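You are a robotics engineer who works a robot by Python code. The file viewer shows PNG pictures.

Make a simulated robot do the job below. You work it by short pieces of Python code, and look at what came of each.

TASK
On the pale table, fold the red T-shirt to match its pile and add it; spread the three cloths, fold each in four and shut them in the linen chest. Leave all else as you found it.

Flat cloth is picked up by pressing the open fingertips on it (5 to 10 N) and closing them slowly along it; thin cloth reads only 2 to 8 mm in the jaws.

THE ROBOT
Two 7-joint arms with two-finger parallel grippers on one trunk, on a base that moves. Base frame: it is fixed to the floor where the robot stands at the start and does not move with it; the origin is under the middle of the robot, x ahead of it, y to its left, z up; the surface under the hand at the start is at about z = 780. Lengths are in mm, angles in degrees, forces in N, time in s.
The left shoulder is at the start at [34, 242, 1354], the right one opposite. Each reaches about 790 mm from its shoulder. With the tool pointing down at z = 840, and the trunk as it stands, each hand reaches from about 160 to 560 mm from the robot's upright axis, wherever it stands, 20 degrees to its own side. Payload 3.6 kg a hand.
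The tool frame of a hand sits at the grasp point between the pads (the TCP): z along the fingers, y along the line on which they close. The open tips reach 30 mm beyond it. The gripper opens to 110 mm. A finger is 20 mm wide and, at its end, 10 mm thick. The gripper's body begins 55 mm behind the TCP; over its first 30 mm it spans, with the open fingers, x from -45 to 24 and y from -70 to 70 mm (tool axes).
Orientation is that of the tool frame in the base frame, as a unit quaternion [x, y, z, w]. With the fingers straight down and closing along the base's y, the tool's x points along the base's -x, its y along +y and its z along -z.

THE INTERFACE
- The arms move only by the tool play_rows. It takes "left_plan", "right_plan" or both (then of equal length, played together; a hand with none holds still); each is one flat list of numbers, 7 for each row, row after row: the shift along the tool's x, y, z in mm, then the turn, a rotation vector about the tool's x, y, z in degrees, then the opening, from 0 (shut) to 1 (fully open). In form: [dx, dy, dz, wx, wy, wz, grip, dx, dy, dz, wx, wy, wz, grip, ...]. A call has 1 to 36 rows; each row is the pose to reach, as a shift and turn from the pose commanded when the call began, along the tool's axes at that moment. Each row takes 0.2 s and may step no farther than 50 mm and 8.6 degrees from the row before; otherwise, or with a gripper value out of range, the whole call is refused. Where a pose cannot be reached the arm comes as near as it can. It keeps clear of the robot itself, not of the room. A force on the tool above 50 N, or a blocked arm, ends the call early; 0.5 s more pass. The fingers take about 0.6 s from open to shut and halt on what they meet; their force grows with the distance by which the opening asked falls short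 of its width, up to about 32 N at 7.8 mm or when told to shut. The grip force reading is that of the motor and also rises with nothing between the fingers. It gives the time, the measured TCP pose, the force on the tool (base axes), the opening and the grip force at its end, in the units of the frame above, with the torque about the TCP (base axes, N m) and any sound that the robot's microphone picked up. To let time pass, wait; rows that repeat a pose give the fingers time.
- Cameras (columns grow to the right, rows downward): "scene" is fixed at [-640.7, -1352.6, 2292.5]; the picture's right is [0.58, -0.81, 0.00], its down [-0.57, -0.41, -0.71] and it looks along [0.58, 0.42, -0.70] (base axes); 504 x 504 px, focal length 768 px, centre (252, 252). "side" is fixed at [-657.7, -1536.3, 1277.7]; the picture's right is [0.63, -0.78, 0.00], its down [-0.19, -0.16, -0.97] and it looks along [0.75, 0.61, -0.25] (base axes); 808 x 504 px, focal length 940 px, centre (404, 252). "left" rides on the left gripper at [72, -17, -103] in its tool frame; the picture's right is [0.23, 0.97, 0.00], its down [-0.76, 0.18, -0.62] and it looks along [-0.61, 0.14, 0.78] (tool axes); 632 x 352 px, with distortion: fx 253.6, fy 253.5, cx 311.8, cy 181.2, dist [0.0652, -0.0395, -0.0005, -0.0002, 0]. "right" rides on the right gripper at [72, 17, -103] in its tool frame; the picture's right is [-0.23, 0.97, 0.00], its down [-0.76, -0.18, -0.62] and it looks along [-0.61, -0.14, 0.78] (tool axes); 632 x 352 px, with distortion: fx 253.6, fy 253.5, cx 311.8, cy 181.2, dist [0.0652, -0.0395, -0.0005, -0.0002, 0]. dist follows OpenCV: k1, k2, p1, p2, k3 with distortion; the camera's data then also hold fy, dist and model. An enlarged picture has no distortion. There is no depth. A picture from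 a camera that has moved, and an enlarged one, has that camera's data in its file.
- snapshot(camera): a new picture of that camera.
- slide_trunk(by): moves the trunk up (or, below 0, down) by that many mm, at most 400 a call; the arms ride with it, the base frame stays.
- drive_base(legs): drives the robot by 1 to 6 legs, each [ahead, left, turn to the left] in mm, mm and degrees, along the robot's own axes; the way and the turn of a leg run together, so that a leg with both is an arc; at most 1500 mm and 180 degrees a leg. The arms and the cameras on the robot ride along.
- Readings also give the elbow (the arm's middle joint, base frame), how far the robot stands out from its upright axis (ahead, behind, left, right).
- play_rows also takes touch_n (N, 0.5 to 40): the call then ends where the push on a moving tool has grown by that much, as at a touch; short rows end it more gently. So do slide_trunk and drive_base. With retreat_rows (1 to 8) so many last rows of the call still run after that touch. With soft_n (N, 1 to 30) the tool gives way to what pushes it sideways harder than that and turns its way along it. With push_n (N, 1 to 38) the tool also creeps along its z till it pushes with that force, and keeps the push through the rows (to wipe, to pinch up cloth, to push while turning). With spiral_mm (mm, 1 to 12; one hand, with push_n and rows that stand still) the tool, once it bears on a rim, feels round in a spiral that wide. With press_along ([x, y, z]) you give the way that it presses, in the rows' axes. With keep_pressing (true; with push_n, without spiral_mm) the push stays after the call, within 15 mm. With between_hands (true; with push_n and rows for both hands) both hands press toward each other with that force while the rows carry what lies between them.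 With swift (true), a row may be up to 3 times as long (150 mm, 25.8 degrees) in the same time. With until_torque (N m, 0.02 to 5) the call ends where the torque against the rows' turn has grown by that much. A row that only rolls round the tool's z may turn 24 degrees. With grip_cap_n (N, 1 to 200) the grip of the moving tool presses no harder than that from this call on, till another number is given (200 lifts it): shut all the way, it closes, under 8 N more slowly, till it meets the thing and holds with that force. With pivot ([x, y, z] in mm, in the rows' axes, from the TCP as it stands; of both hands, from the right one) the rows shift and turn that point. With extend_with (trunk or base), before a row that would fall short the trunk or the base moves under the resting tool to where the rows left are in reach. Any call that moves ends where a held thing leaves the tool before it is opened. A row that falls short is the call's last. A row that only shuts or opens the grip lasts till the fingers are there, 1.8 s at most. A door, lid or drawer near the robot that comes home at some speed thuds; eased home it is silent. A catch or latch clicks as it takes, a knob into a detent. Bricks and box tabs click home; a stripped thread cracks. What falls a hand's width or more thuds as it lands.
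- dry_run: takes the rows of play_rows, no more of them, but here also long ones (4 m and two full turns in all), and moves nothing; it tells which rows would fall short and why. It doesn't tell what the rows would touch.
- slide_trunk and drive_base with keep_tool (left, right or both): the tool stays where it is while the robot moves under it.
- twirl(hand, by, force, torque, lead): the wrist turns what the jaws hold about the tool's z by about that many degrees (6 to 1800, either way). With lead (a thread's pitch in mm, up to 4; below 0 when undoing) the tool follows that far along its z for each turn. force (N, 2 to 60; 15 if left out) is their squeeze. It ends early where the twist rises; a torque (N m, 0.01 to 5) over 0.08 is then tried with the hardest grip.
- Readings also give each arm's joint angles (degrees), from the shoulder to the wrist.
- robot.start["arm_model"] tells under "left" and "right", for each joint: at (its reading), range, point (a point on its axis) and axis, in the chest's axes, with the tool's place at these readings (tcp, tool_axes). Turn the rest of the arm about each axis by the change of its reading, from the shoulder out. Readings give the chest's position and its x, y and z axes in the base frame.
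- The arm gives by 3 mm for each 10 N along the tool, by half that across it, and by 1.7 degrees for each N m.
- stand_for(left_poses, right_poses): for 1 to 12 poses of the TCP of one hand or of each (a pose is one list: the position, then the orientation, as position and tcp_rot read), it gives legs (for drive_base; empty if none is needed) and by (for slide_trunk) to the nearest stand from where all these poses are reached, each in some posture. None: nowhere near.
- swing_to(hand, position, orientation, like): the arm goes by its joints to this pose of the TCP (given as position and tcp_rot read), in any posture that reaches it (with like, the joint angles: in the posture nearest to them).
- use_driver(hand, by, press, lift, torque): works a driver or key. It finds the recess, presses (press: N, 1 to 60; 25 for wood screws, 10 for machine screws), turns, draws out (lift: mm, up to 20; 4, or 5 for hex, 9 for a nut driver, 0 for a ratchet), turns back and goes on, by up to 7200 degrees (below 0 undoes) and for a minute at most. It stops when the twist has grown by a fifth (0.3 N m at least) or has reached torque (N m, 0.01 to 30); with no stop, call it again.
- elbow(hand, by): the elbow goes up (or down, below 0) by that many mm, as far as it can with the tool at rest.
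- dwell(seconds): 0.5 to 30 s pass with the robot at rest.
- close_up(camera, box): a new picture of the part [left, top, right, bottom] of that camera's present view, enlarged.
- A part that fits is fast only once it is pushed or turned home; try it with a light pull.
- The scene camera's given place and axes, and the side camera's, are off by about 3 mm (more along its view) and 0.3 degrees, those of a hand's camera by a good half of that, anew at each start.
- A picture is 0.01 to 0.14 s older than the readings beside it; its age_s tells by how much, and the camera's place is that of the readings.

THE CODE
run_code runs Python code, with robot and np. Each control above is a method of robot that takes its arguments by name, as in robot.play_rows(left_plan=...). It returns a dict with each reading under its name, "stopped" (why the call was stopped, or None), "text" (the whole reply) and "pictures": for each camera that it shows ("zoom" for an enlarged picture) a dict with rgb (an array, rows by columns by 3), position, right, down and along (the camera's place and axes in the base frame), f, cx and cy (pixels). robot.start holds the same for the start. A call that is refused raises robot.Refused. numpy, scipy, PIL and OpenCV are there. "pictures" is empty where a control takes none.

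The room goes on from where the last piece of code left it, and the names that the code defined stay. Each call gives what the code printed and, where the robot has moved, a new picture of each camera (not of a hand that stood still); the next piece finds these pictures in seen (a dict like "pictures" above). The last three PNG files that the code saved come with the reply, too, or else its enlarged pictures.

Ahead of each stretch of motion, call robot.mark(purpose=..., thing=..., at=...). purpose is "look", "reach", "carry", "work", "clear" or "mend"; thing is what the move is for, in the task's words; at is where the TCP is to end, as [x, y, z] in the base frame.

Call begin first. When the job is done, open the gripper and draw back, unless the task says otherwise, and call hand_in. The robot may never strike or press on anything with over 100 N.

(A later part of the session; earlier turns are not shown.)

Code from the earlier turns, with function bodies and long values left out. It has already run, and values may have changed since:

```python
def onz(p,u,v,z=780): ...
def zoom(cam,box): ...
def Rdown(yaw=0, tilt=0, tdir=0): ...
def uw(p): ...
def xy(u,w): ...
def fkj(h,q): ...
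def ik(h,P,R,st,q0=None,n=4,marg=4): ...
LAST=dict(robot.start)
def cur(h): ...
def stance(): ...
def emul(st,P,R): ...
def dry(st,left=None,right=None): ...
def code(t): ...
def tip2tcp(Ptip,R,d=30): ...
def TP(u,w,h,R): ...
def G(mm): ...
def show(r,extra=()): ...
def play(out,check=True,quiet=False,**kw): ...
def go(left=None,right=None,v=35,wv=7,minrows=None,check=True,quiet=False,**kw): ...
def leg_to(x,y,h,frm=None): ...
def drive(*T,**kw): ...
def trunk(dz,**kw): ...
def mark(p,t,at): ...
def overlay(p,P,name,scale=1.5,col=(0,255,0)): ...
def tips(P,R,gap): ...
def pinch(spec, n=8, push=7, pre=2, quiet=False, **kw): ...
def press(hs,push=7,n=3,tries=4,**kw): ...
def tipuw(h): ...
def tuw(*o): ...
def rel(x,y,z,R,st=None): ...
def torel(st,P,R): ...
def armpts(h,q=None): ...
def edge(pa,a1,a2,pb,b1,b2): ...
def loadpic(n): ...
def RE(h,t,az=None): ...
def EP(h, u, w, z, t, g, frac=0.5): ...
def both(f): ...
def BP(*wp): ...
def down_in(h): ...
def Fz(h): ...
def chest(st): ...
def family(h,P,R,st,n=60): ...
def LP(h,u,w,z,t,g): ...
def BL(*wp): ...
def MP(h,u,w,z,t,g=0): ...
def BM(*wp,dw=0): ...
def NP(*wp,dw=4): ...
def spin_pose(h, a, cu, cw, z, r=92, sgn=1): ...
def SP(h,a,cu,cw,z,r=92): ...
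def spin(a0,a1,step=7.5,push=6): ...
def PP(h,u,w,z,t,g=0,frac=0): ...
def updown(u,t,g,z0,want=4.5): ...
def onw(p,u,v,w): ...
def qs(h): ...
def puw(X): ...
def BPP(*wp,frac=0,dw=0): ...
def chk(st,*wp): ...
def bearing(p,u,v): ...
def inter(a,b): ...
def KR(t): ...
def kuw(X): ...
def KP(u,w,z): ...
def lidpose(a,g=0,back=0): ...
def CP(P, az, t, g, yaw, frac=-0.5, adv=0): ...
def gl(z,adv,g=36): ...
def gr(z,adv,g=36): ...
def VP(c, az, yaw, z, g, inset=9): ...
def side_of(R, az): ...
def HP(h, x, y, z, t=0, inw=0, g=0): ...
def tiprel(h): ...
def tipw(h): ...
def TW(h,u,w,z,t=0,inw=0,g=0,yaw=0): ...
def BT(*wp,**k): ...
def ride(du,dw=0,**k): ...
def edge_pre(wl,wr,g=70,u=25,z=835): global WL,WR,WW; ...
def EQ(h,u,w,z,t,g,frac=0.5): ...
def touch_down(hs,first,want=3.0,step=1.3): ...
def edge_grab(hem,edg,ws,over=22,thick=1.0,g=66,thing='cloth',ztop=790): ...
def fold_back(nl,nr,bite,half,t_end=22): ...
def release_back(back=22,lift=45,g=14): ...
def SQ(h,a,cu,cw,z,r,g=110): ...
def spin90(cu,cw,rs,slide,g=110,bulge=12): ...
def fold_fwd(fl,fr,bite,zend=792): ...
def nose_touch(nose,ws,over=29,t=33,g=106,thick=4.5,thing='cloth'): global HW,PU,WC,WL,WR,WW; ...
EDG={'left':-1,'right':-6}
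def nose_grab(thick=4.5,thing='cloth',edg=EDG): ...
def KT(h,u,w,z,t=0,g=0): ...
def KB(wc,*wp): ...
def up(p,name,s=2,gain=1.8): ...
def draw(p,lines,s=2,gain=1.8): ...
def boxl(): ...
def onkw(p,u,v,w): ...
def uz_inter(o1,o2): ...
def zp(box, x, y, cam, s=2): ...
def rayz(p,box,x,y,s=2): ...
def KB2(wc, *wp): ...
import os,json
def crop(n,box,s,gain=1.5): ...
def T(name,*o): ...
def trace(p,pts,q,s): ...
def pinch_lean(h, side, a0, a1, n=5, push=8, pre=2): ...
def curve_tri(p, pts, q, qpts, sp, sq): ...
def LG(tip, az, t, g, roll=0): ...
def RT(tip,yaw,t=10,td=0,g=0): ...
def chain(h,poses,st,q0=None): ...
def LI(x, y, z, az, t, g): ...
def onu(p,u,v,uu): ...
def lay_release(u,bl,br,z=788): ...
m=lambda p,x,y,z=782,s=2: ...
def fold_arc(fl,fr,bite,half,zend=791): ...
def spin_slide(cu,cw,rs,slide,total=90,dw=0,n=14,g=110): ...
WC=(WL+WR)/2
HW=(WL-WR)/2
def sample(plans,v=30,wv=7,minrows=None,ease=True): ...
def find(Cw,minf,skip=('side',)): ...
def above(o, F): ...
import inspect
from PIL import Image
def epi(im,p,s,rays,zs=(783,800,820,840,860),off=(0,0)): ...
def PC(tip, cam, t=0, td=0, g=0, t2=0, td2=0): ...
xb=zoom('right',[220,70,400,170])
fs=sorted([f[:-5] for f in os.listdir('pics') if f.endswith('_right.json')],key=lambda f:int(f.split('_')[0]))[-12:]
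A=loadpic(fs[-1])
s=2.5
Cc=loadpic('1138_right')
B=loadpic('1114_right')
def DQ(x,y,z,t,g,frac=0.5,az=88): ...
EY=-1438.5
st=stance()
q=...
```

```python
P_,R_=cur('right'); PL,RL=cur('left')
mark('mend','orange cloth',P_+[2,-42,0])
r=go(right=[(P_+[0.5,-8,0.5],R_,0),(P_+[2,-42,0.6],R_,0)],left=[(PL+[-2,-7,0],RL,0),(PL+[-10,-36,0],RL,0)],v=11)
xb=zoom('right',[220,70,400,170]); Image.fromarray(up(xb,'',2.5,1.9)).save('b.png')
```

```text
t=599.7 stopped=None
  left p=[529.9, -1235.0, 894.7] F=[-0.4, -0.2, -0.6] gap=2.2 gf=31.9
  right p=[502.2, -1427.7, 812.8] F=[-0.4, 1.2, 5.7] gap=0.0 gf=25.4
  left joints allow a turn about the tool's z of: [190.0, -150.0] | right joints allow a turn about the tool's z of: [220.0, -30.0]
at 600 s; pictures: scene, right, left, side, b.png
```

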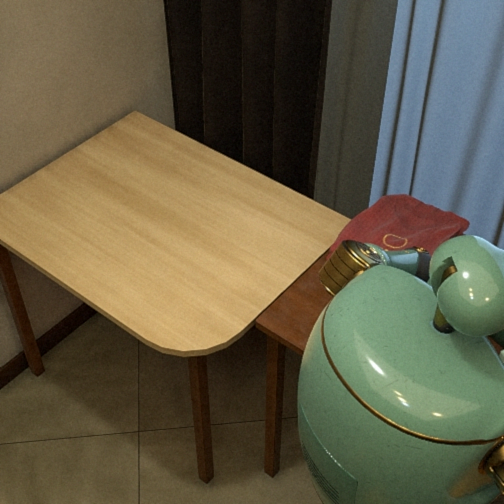

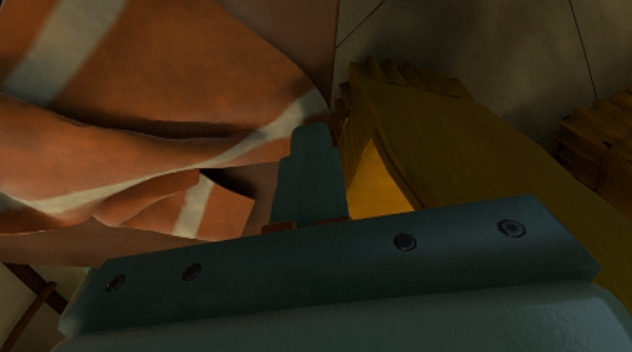

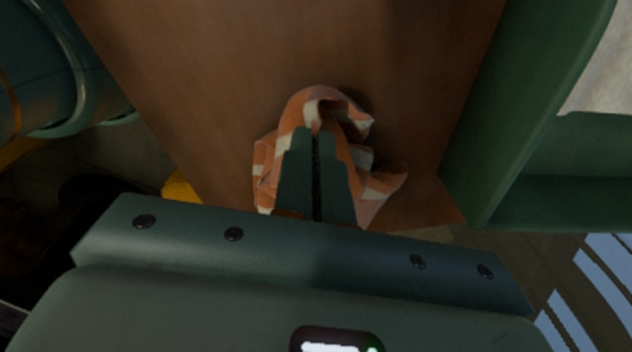

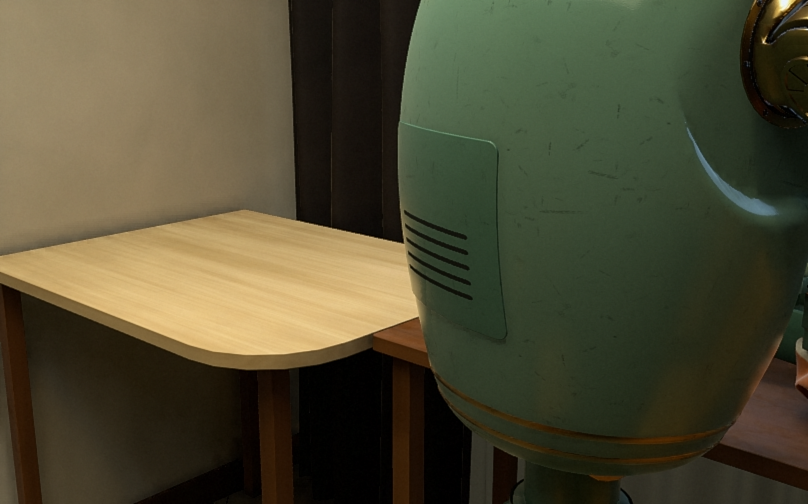

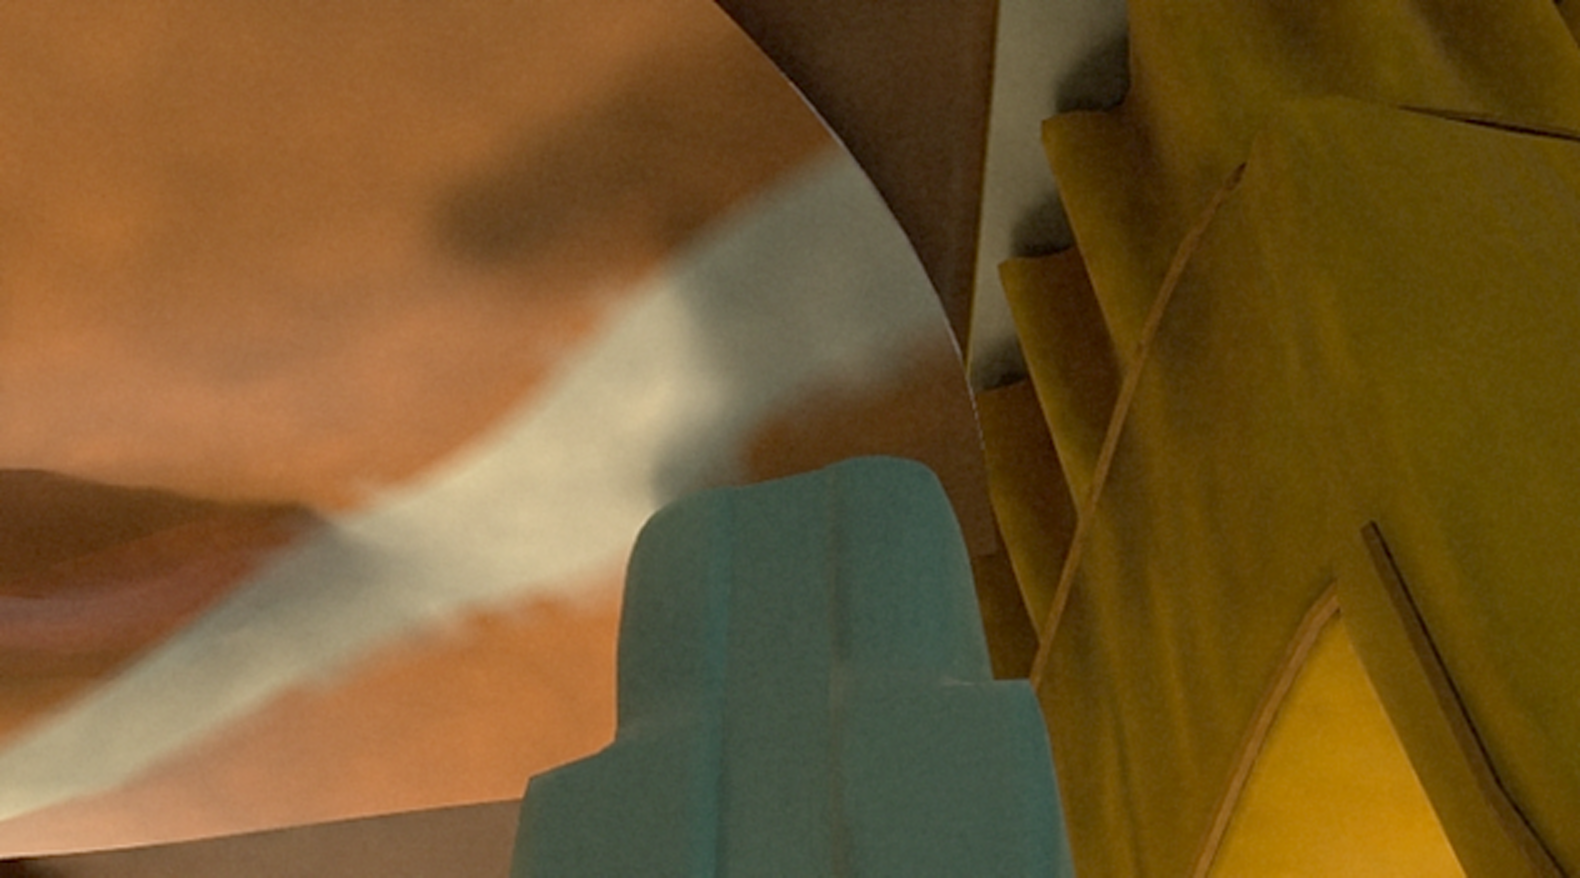

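```python
s=2.5
print('edge',onz(xb,995/s,20/s,781),onz(xb,967/s,370/s,781),'P',onz(xb,995/s,552/s,782),'long',onz(xb,845/s,147/s,783),'hem',onz(xb,520/s,800/s,785))
EY=-1437.5; X0=510
P_,R_=cur('right')
Rp=[(P_+[0,0,7],R_,0),DQ(X0-3,EY+10,800,14,16,az=96),DQ(X0-1,EY+16,803,30,42,az=90),DQ(X0,EY+25,794,40,60,az=86)]
print(dry(None,right=Rp))
mark('mend','orange cloth',Rp[-1][0])
r=go(right=Rp,v=18,wv=7.5)
xb=zoom('right',[200,50,440,183]); Image.fromarray(up(xb,'',2.5,1.9)).save('b.png')
```

```text
edge [  539.1 -1439.    781. ] [  517.9 -1438.    781. ] P [  505.5 -1440.2   782. ] long [  532.6 -1430.3   783. ] hem [  487.9 -1407.2   785. ]
every row is in reach
t=601.6 stopped=None
  left p=[530.1, -1235.5, 894.6] F=[-0.1, -0.3, -0.4] gap=2.2 gf=32.0
  right p=[506.6, -1456.0, 795.3] F=[-0.8, 0.2, 0.4] gap=59.9 gf=0.0
  right joints allow a turn about the tool's z of: [340.0, -10.0]
at 602 s; pictures: scene, right, side, b.png
```

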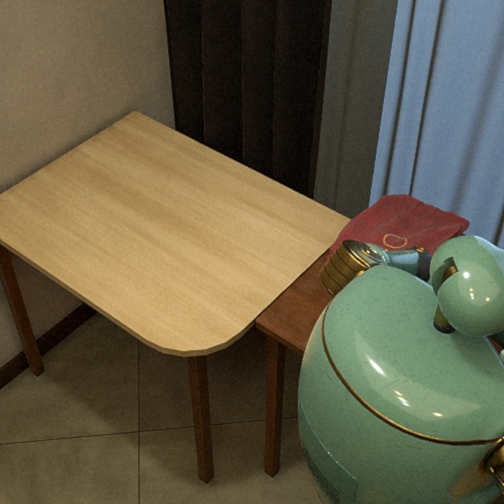

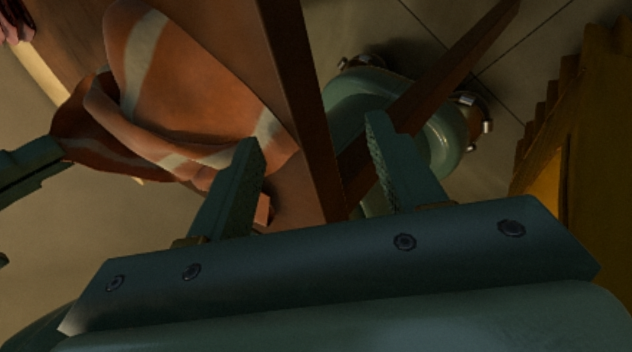

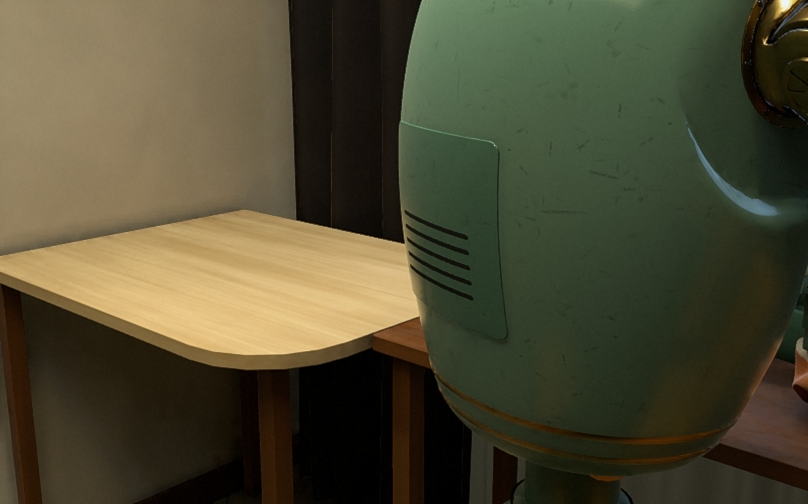

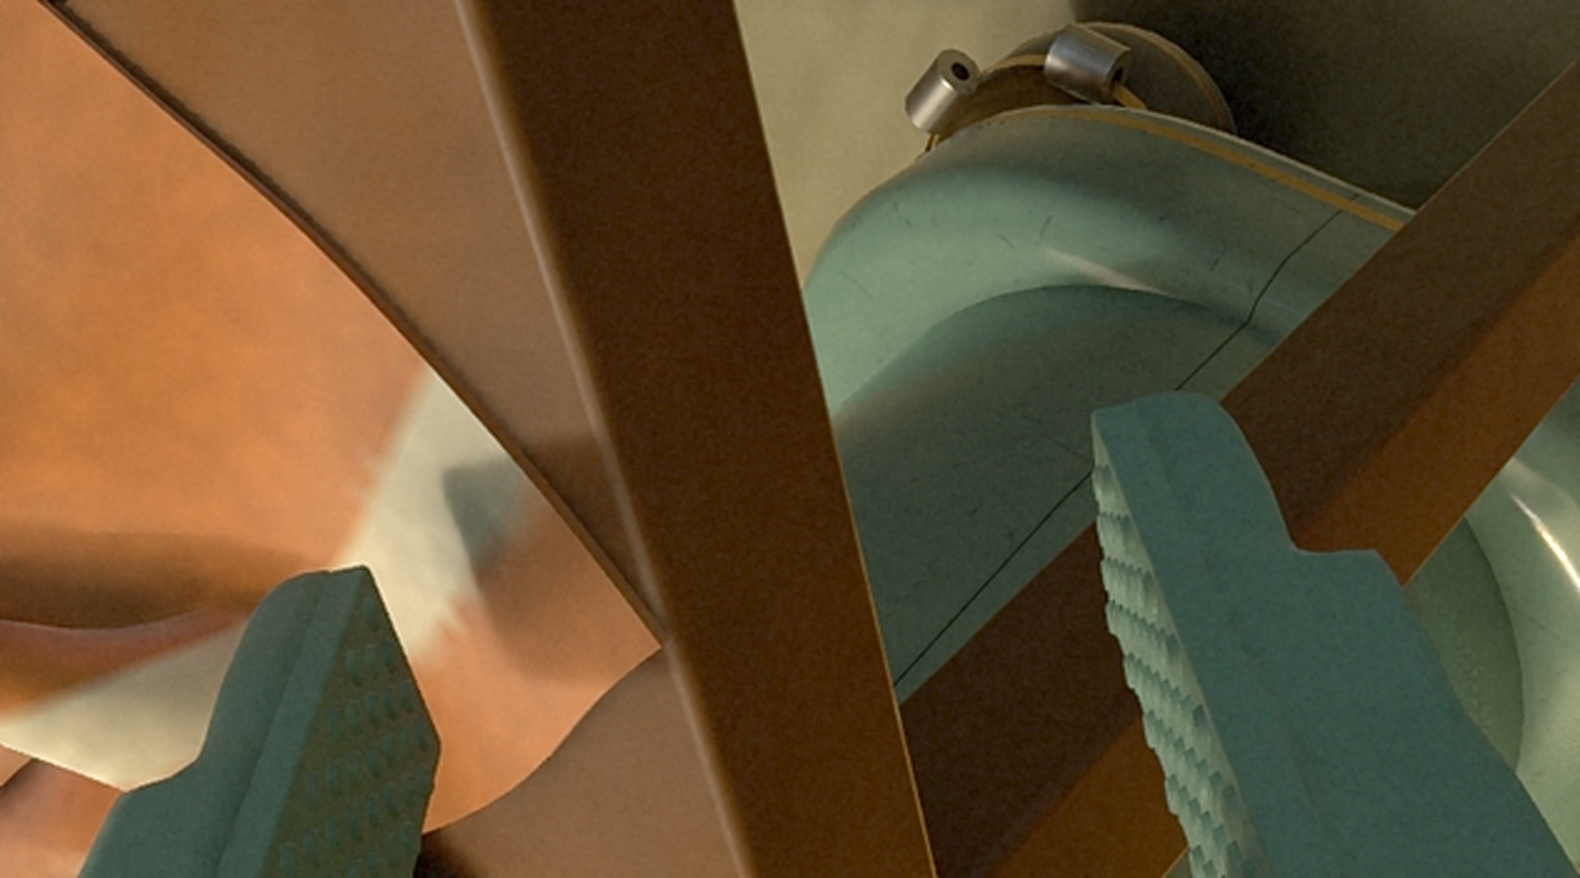

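```python
s=2.5
print('edge',onz(xb,480/s,30/s,780),onz(xb,672/s,645/s,780),onz(xb,748/s,870/s,780),'P',onz(xb,662/s,645/s,782))
EY=-1437.5
mark('mend','orange cloth',DQ(X0,EY+30,783,40,60,az=86)[0])
go(right=[DQ(X0,EY+30,788,40,60,az=86)],v=10,quiet=True)
touch_down(['right'],-3.5)
P_,R_=cur('right'); PL,RL=cur('left')
mark('work','orange cloth, draw over the edge',P_+[0,-23,0])
r=go(right=[(P_+[0,-23,0],R_)],left=[(PL+[-3,-15,0],RL,0)],v=10)
xb=zoom('right',[200,50,440,183]); Image.fromarray(up(xb,'',2.5,1.9)).save('b.png')
```

```text
edge [  557.1 -1437.8   780. ] [  506.  -1434.8   780. ] [  480.1 -1434.1   780. ] P [  507.4 -1436.    782. ]
touch 3 {'right': 4.2} [786.6]
t=606.0 stopped=None
  left p=[526.8, -1249.7, 894.9] F=[-0.3, 0.2, -0.5] gap=2.2 gf=32.3
  right p=[507.4, -1470.9, 786.5] F=[-0.7, 1.5, 4.4] gap=60.7 gf=1.6
  left joints allow a turn about the tool's z of: [190.0, -150.0] | right joints allow a turn about the tool's z of: [340.0, 0.0]
at 606 s; pictures: scene, right, left, side, b.png
```

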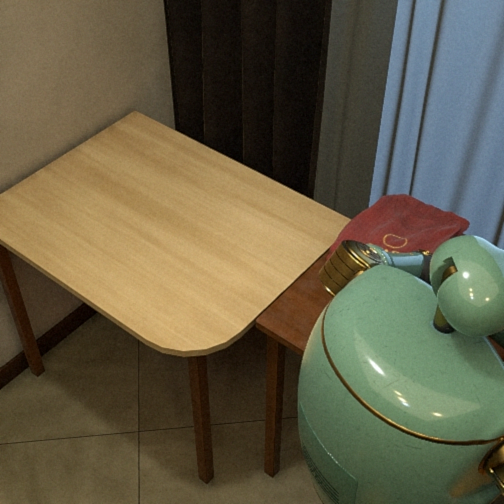

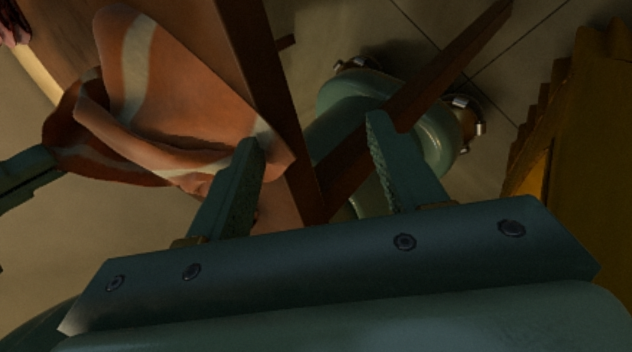

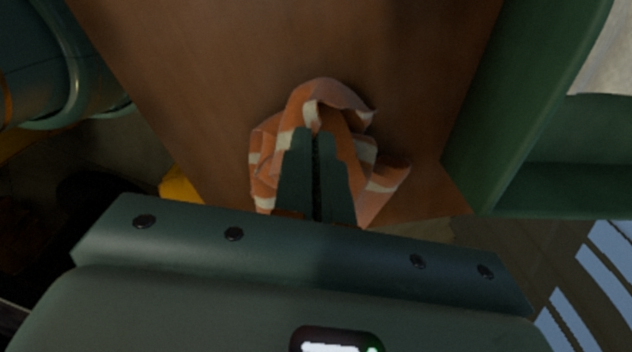

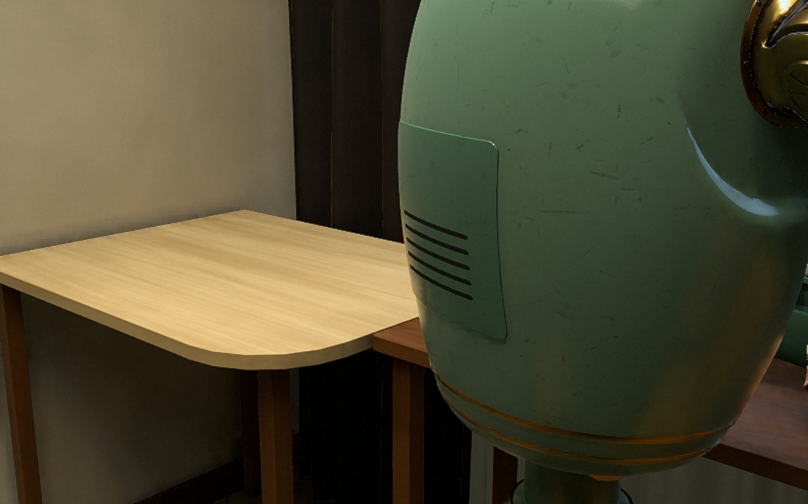

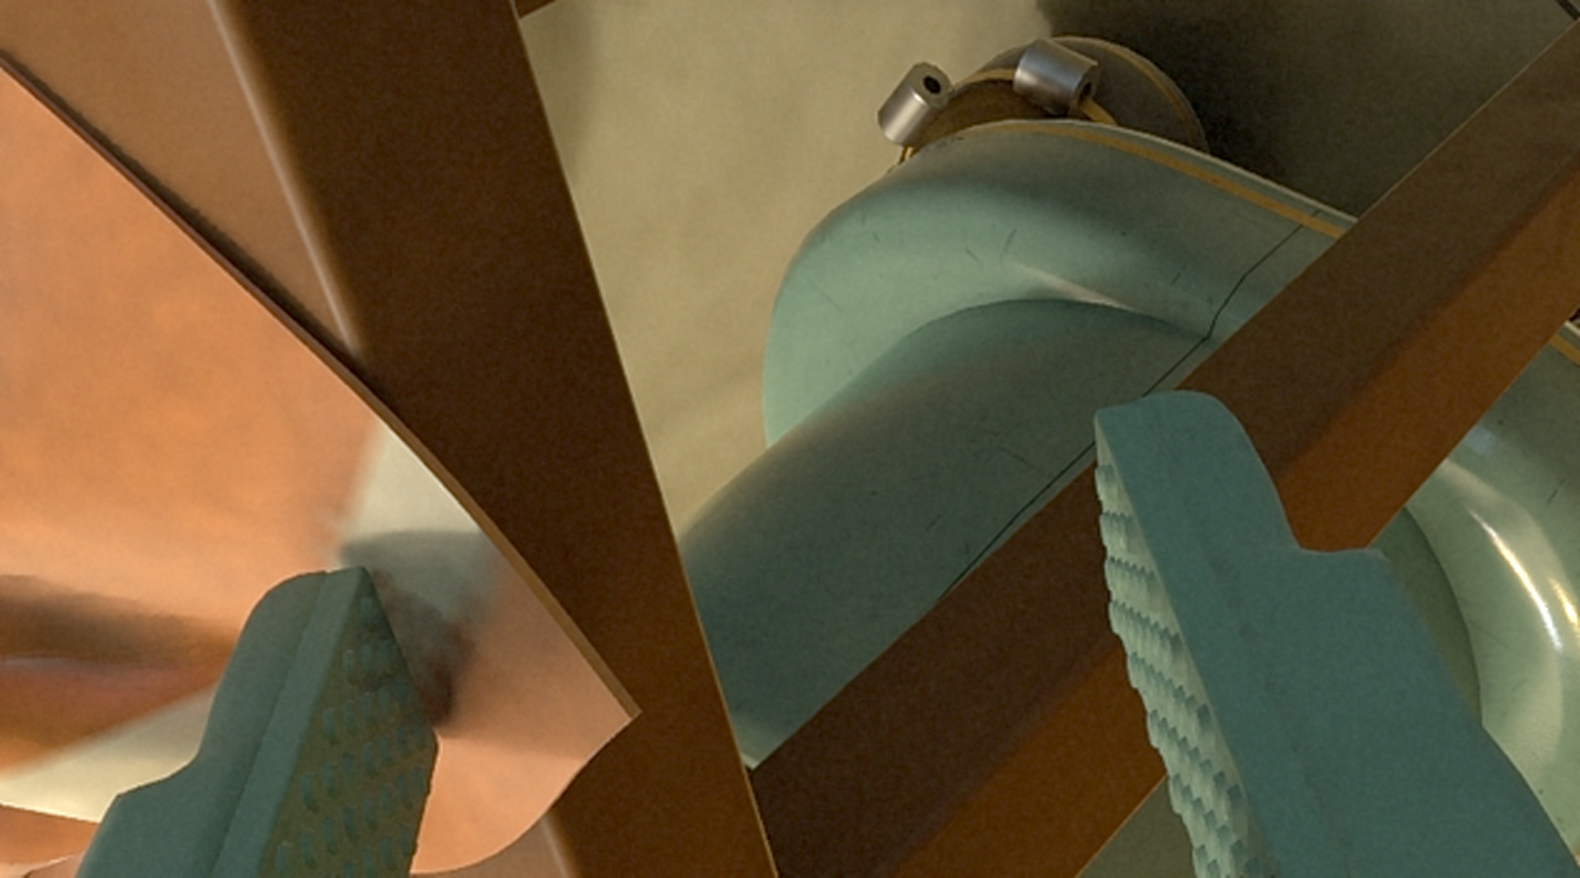

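```python
Rp=[DQ(X0-1,y,z,t,g,-0.5,az=85) for y,z,t,g in ((-1455,761.5,40,34),(-1441.5,773,40.5,16),(-1440,780,41,9),(-1440,784,42,0),(-1440,784,42,0))]
print(dry(None,right=Rp))
mark('mend','orange cloth',Rp[-1][0])
r=go(right=Rp,v=14,minrows=[1.5,1.5,1.5,1,2])
xb=zoom('right',[200,50,440,183]); Image.fromarray(up(xb,'',2.5,1.9)).save('b.png')
```

```text
every row is in reach
t=607.8 stopped=None
  left p=[526.8, -1249.7, 895.2] F=[-0.2, 0.1, -0.4] gap=2.2 gf=31.7
  right p=[507.3, -1460.1, 807.6] F=[-0.8, 2.0, 6.4] gap=2.2 gf=13.2
  right joints allow a turn about the tool's z of: [340.0, -10.0]
at 608 s; pictures: scene, right, side, b.png
```

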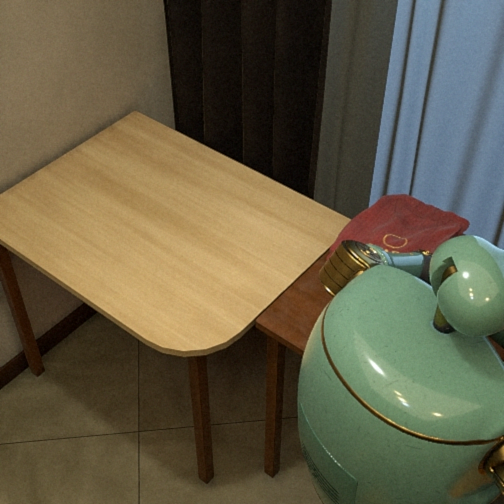

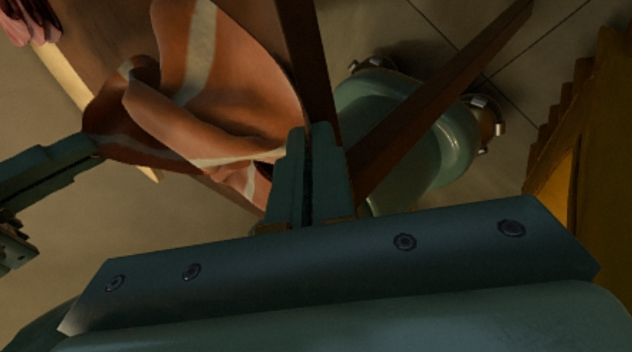

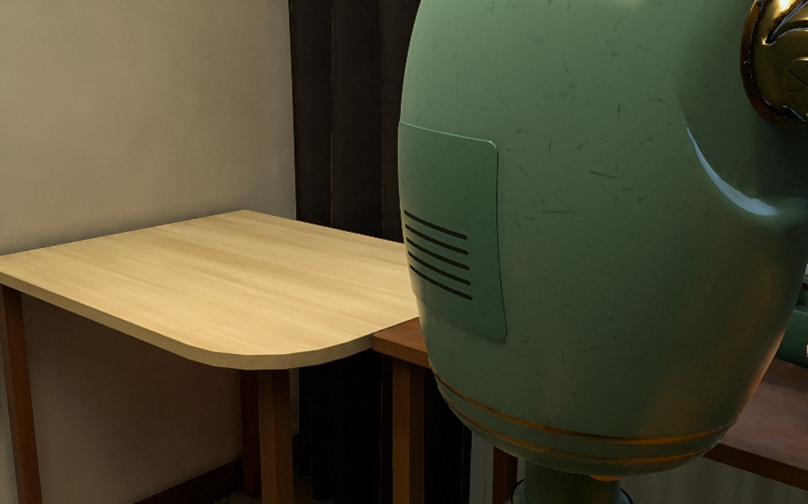

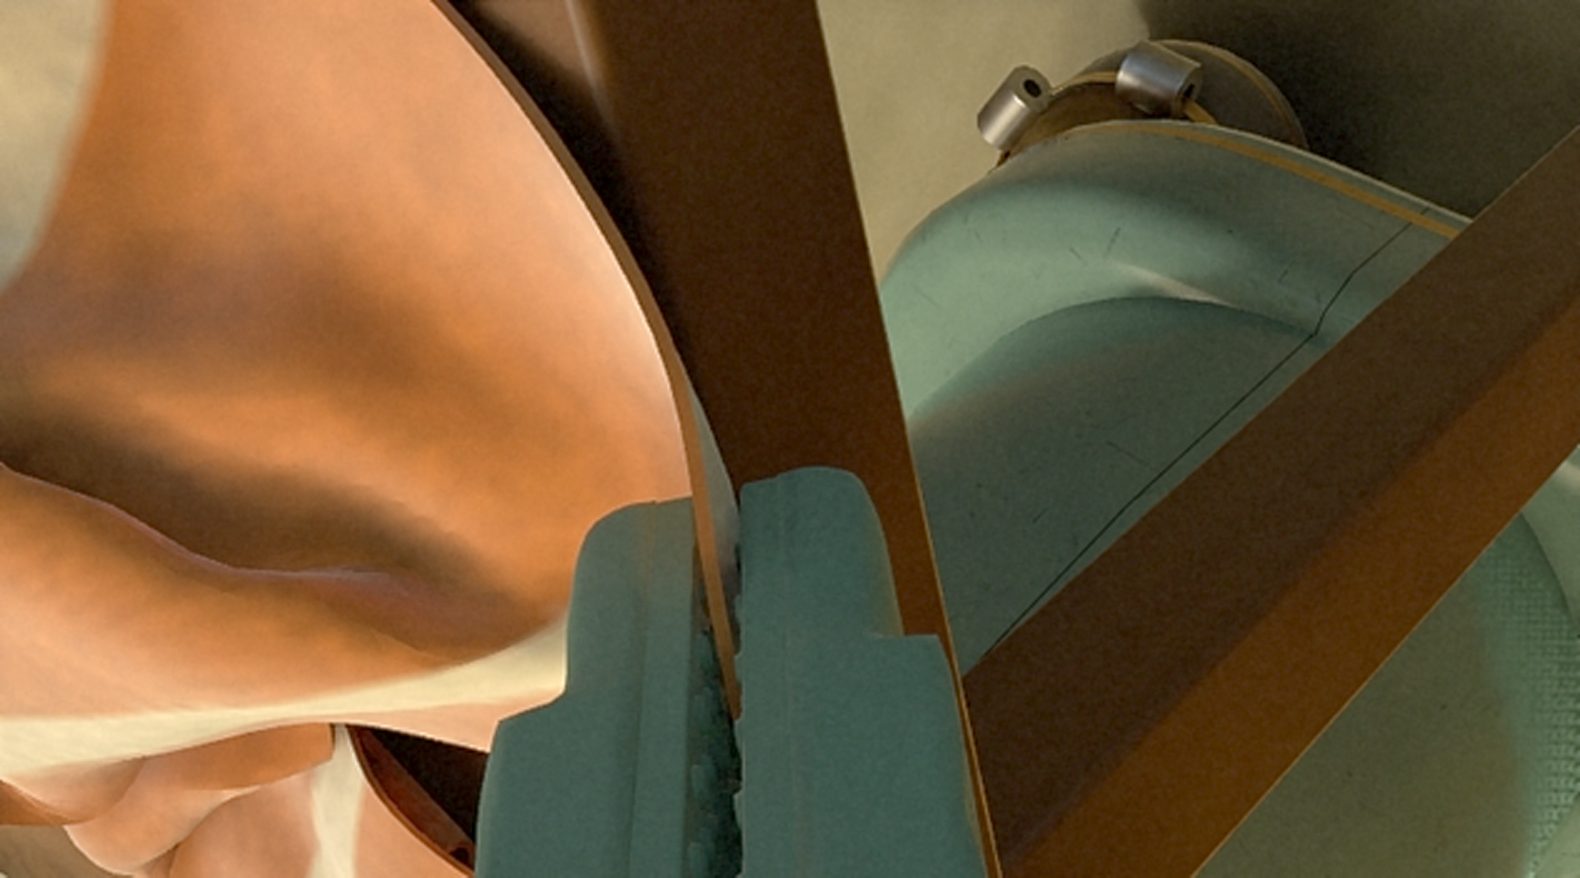

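```python
P_,R_=cur('right'); PL,RL=cur('left')
Rp=[(P_+[0,0,3],R_,0),PC((504,-1432,815),-14,36,82),PC((494,-1424,870),-48,26,76),PC((480,-1412,935),-84,19,70),HP('right',435,-122,1005,0,18)]
Lp=[(PL,RL,0),PC((528,-1246,875),60,0,0),PC((540,-1232,905),62,2,-115),PC((556,-1218,950),64,5,-115),HP('left',435,98,1005,0,8)]
print(Rp[-1][0],Lp[-1][0]); print(dry(None,left=Lp,right=Rp))
mark('carry','orange cloth',Rp[-1][0])
r=go(left=Lp,right=Rp,v=30,wv=7.5,minrows=[1,.3,.3,.3,.3])
if not r['stopped']:
    mark('carry','orange cloth',cur('right')[0]+[0,0,254]); r=trunk(150)
```

```text
[  473.5 -1415.6  1033.5] [  571.1 -1203.5  1034.7]
every row is in reach
t=611.6 stopped=None
  left p=[571.3, -1204.3, 1034.3] F=[-0.1, 0.2, 0.1] gap=2.2 gf=31.9
  right p=[473.4, -1415.9, 1030.4] F=[-0.2, -0.3, -0.1] gap=1.9 gf=12.9
  left joints allow a turn about the tool's z of: [220.0, -160.0] | right joints allow a turn about the tool's z of: [170.0, -210.0]
trunk (133.2, -1114.6, -24.7, 150.29999999999995) None
at 615 s; pictures: scene, right, left, side
```

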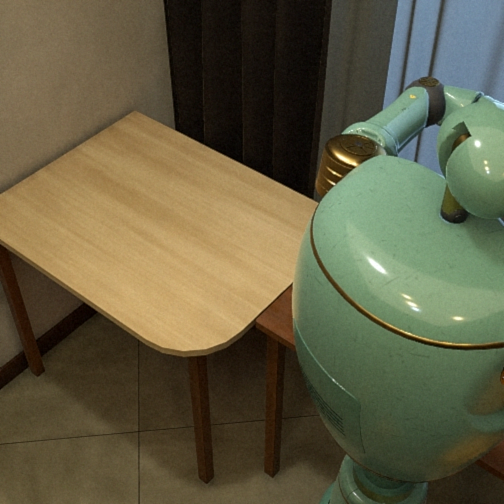

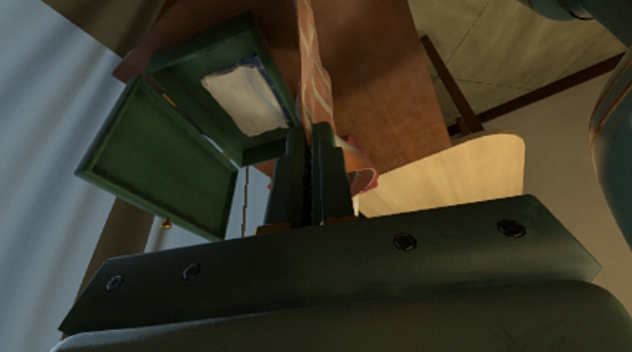

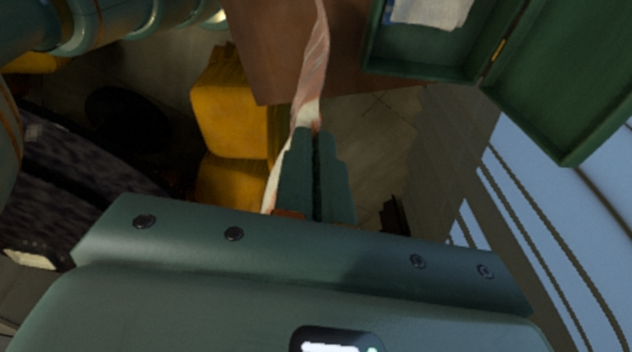

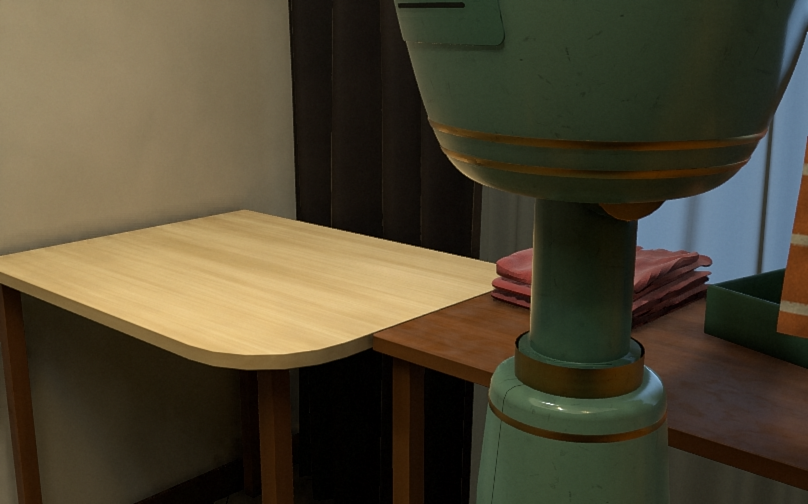

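```python
print(xy(0,0),xy(-42,0),WC,HW,EDG)
mark('carry','orange cloth',(183,-335,1285))
r=drive((-120,-700,-3),(-245,-190,-3))
for h in ('left','right'): print(h,cur(h)[0],uw(cur(h)[0][:2]),r[h+'_finger_gap'],r[h+'_gripper_force'])
```

```text
[ 212.  -127.7] [ 170.1 -125.5] -63.0 80.0 {'left': -1, 'right': -6}
base [-244.0, -190.9, -3.0] stopped None [490.0, 330.0, 450.0, 490.0]
left [ 196.5 -110.9 1289.5] [-16.4  16. ] 2.2 32.0
right [ 184.4 -344.5 1285.9] [ -16.2 -217.9] 1.9 12.8
at 623 s; pictures: scene, right, left, side
```

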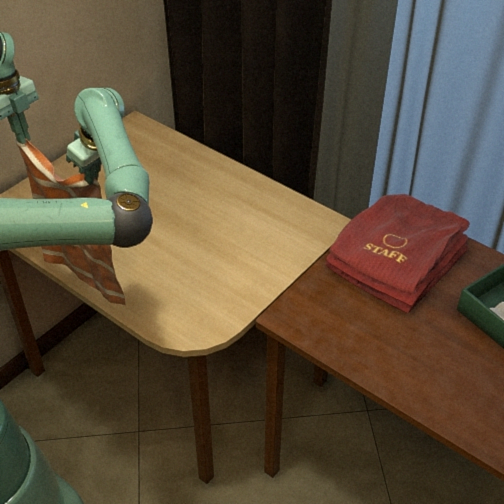

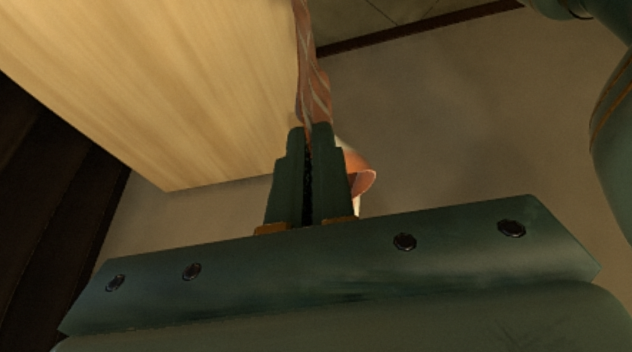

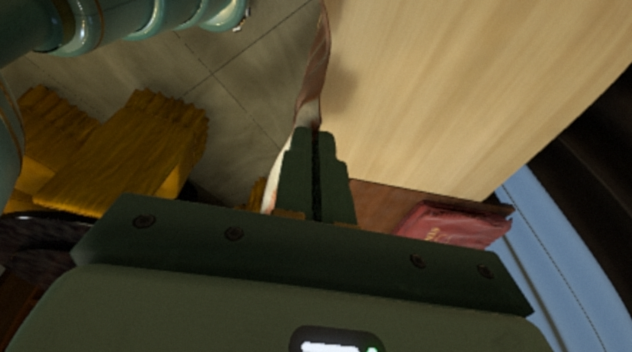

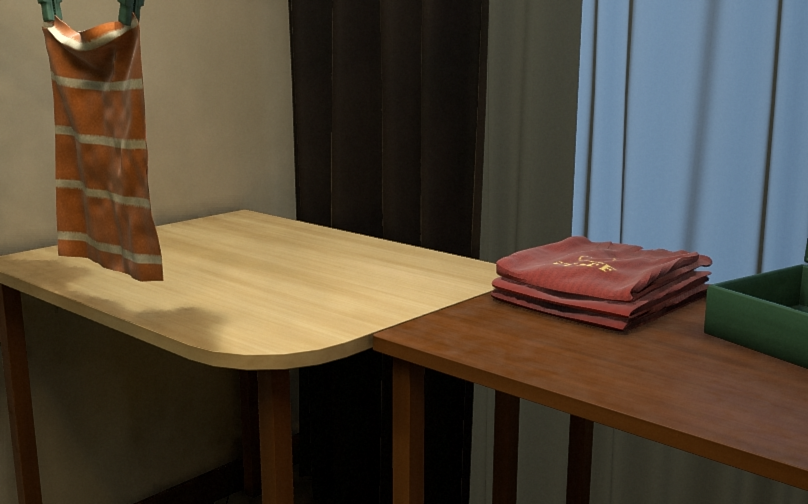

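```python
za1=zoom('side',[25,0,160,84]); za2=zoom('side',[40,215,175,299]); zb1=zoom('scene',[5,120,125,240]); zb2=zoom('scene',[25,210,145,330])
Image.fromarray(np.vstack([up(za1,'',1.5,1.6),up(za2,'',1.5,1.6)])).save('a.png')
Image.fromarray(np.hstack([up(zb1,'',1.5,1.6),up(zb2,'',1.5,1.6)])).save('b.png')
print(za1['rgb'].shape,zb1['rgb'].shape); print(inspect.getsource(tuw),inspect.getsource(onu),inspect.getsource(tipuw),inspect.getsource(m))
```

```text
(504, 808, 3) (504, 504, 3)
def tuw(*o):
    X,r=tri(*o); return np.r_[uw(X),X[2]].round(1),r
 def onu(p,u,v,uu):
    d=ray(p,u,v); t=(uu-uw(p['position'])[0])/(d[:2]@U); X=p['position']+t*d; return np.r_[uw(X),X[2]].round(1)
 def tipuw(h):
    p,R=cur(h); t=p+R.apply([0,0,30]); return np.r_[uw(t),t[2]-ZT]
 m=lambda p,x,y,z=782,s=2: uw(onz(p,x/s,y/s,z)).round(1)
at 624 s; pictures: a.png, b.png
```

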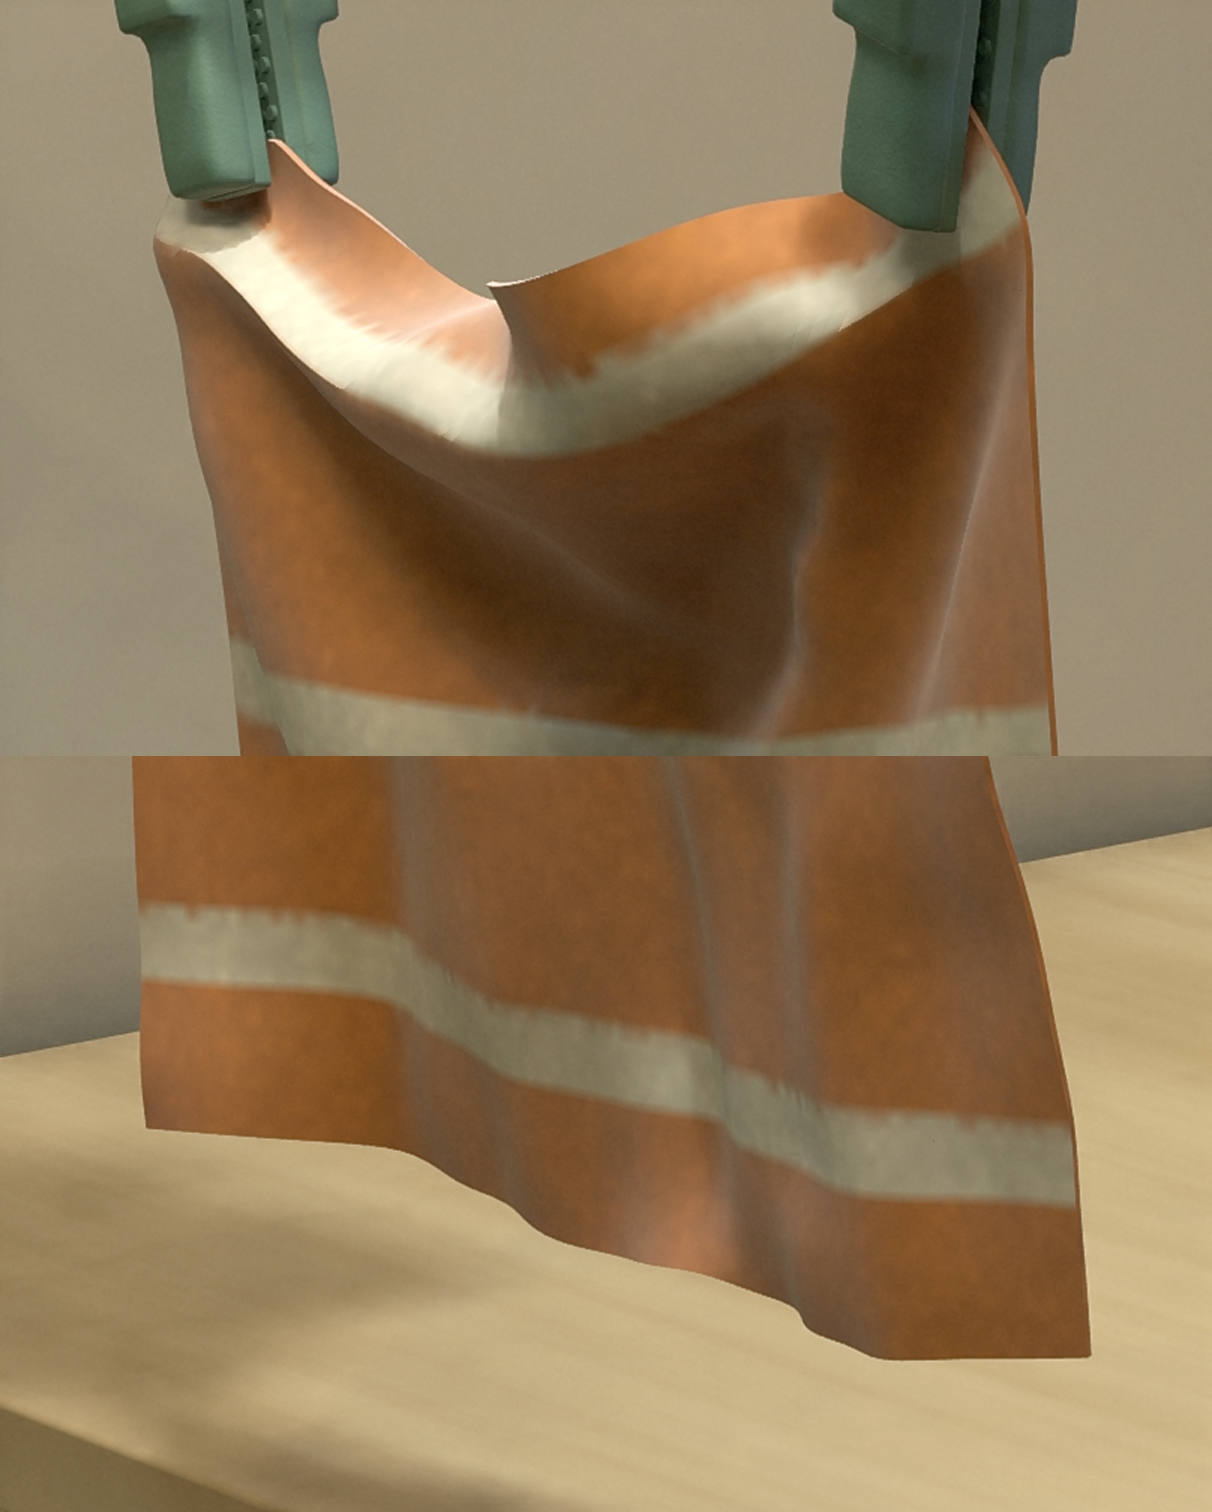

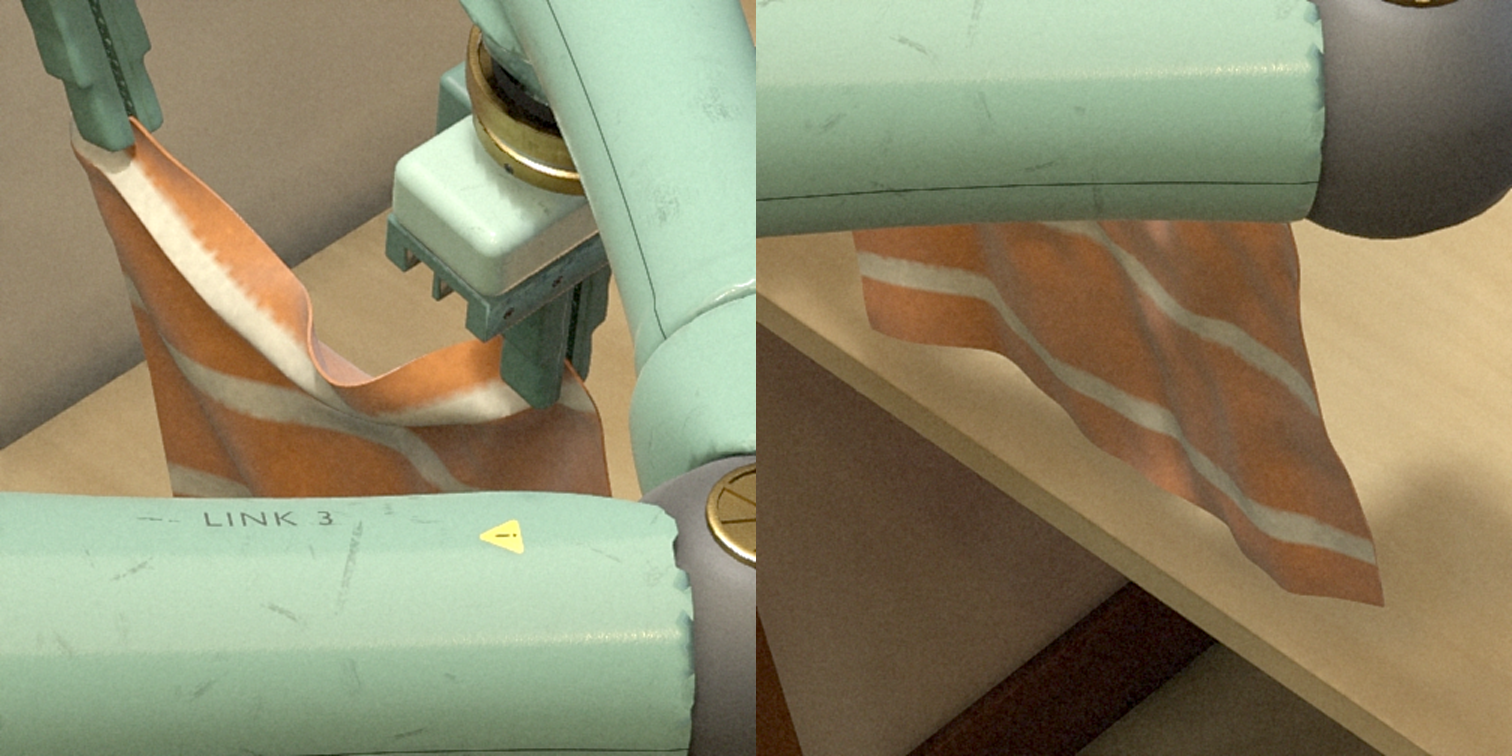

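```python
s=1.5
bl=tuw((za2,146/s,(1128-756)/s),(zb2,(871-756)/s,327/s)); br=tuw((za2,1090/s,(1356-756)/s),(zb2,(1384-756)/s,605/s)); print(bl,br)
tl=tuw((za1,273/s,140/s),(zb1,132/s,118/s)); tr=tuw((za1,972/s,107/s),(zb1,568/s,362/s)); print(tl,tr,tipuw('left'),tipuw('right'))
Hb=curve_tri(za2,[(146,372),(280,383),(400,395),(470,430),(560,485),(700,517),(795,552),(880,602),(1090,600)],zb2,[(115,327),(170,344),(240,351),(290,392),(340,446),(420,492),(465,522),(490,555),(535,592),(628,605)],s,s)
print(np.linalg.norm(np.diff(Hb,axis=0),axis=1).sum())
Ht=curve_tri(zb1,[(132,118),(200,180),(260,245),(305,295),(312,345),(330,382),(365,380),(430,353),(500,337)],za1,[(273,140),(330,187),(380,222),(440,278),(490,299),(520,293),(490,286),(540,275),(650,233),(760,203),(843,193)],s,s)
print(np.linalg.norm(np.diff(Ht,axis=0),axis=1).sum())
```

```text
(array([-27.2,  42.7, 870.1]), array([3.2, 3.2])) (array([  -3.4, -235.6,  873.1]), array([2.2, 2.2]))
(array([ -11.4,    2.9, 1272.8]), array([2.6, 2.6])) (array([ -13.3, -224.6, 1278.4]), array([2.3, 2.3])) [-16.3  11.8 476.8] [ -16.2 -208.8  474.3]
(146, 372) [187. -84. 870.] [3.2 3.2]
(280, 383) [ 196. -108.  870.] [0.1 0.1]
(400, 395) [ 208. -130.  868.] [0.1 0.1]
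(470, 430) [ 212. -147.  863.] [0. 0.]
(560, 485) [ 205. -186.  861.] [0.1 0.1]
(700, 517) [ 199. -241.  866.] [0. 0.]
(795, 552) [ 199. -269.  864.] [0. 0.]
(880, 602) [ 190. -306.  863.] [0.1 0.1]
(1090, 600) [ 197. -358.  872.] [0. 0.]
284.10468420611755
(132, 118) [ 208. -119. 1267.] [0. 0.]
(200, 180) [ 208. -149. 1253.] [0. 0.]
(260, 245) [ 200. -186. 1246.] [0. 0.]
(305, 295) [ 185. -225. 1251.] [0.1 0.1]
(312, 345) [ 167. -247. 1250.] [0.1 0.1]
(330, 382) [ 156. -267. 1251.] [0.1 0.1]
(365, 380) [ 161. -281. 1255.] [0.1 0.1]
(430, 353) [ 179. -295. 1262.] [0. 0.]
(500, 337) [ 193. -309. 1265.] [4. 4.]
224.29402645557548
at 624 s; pictures: none, as the robot has not moved
```

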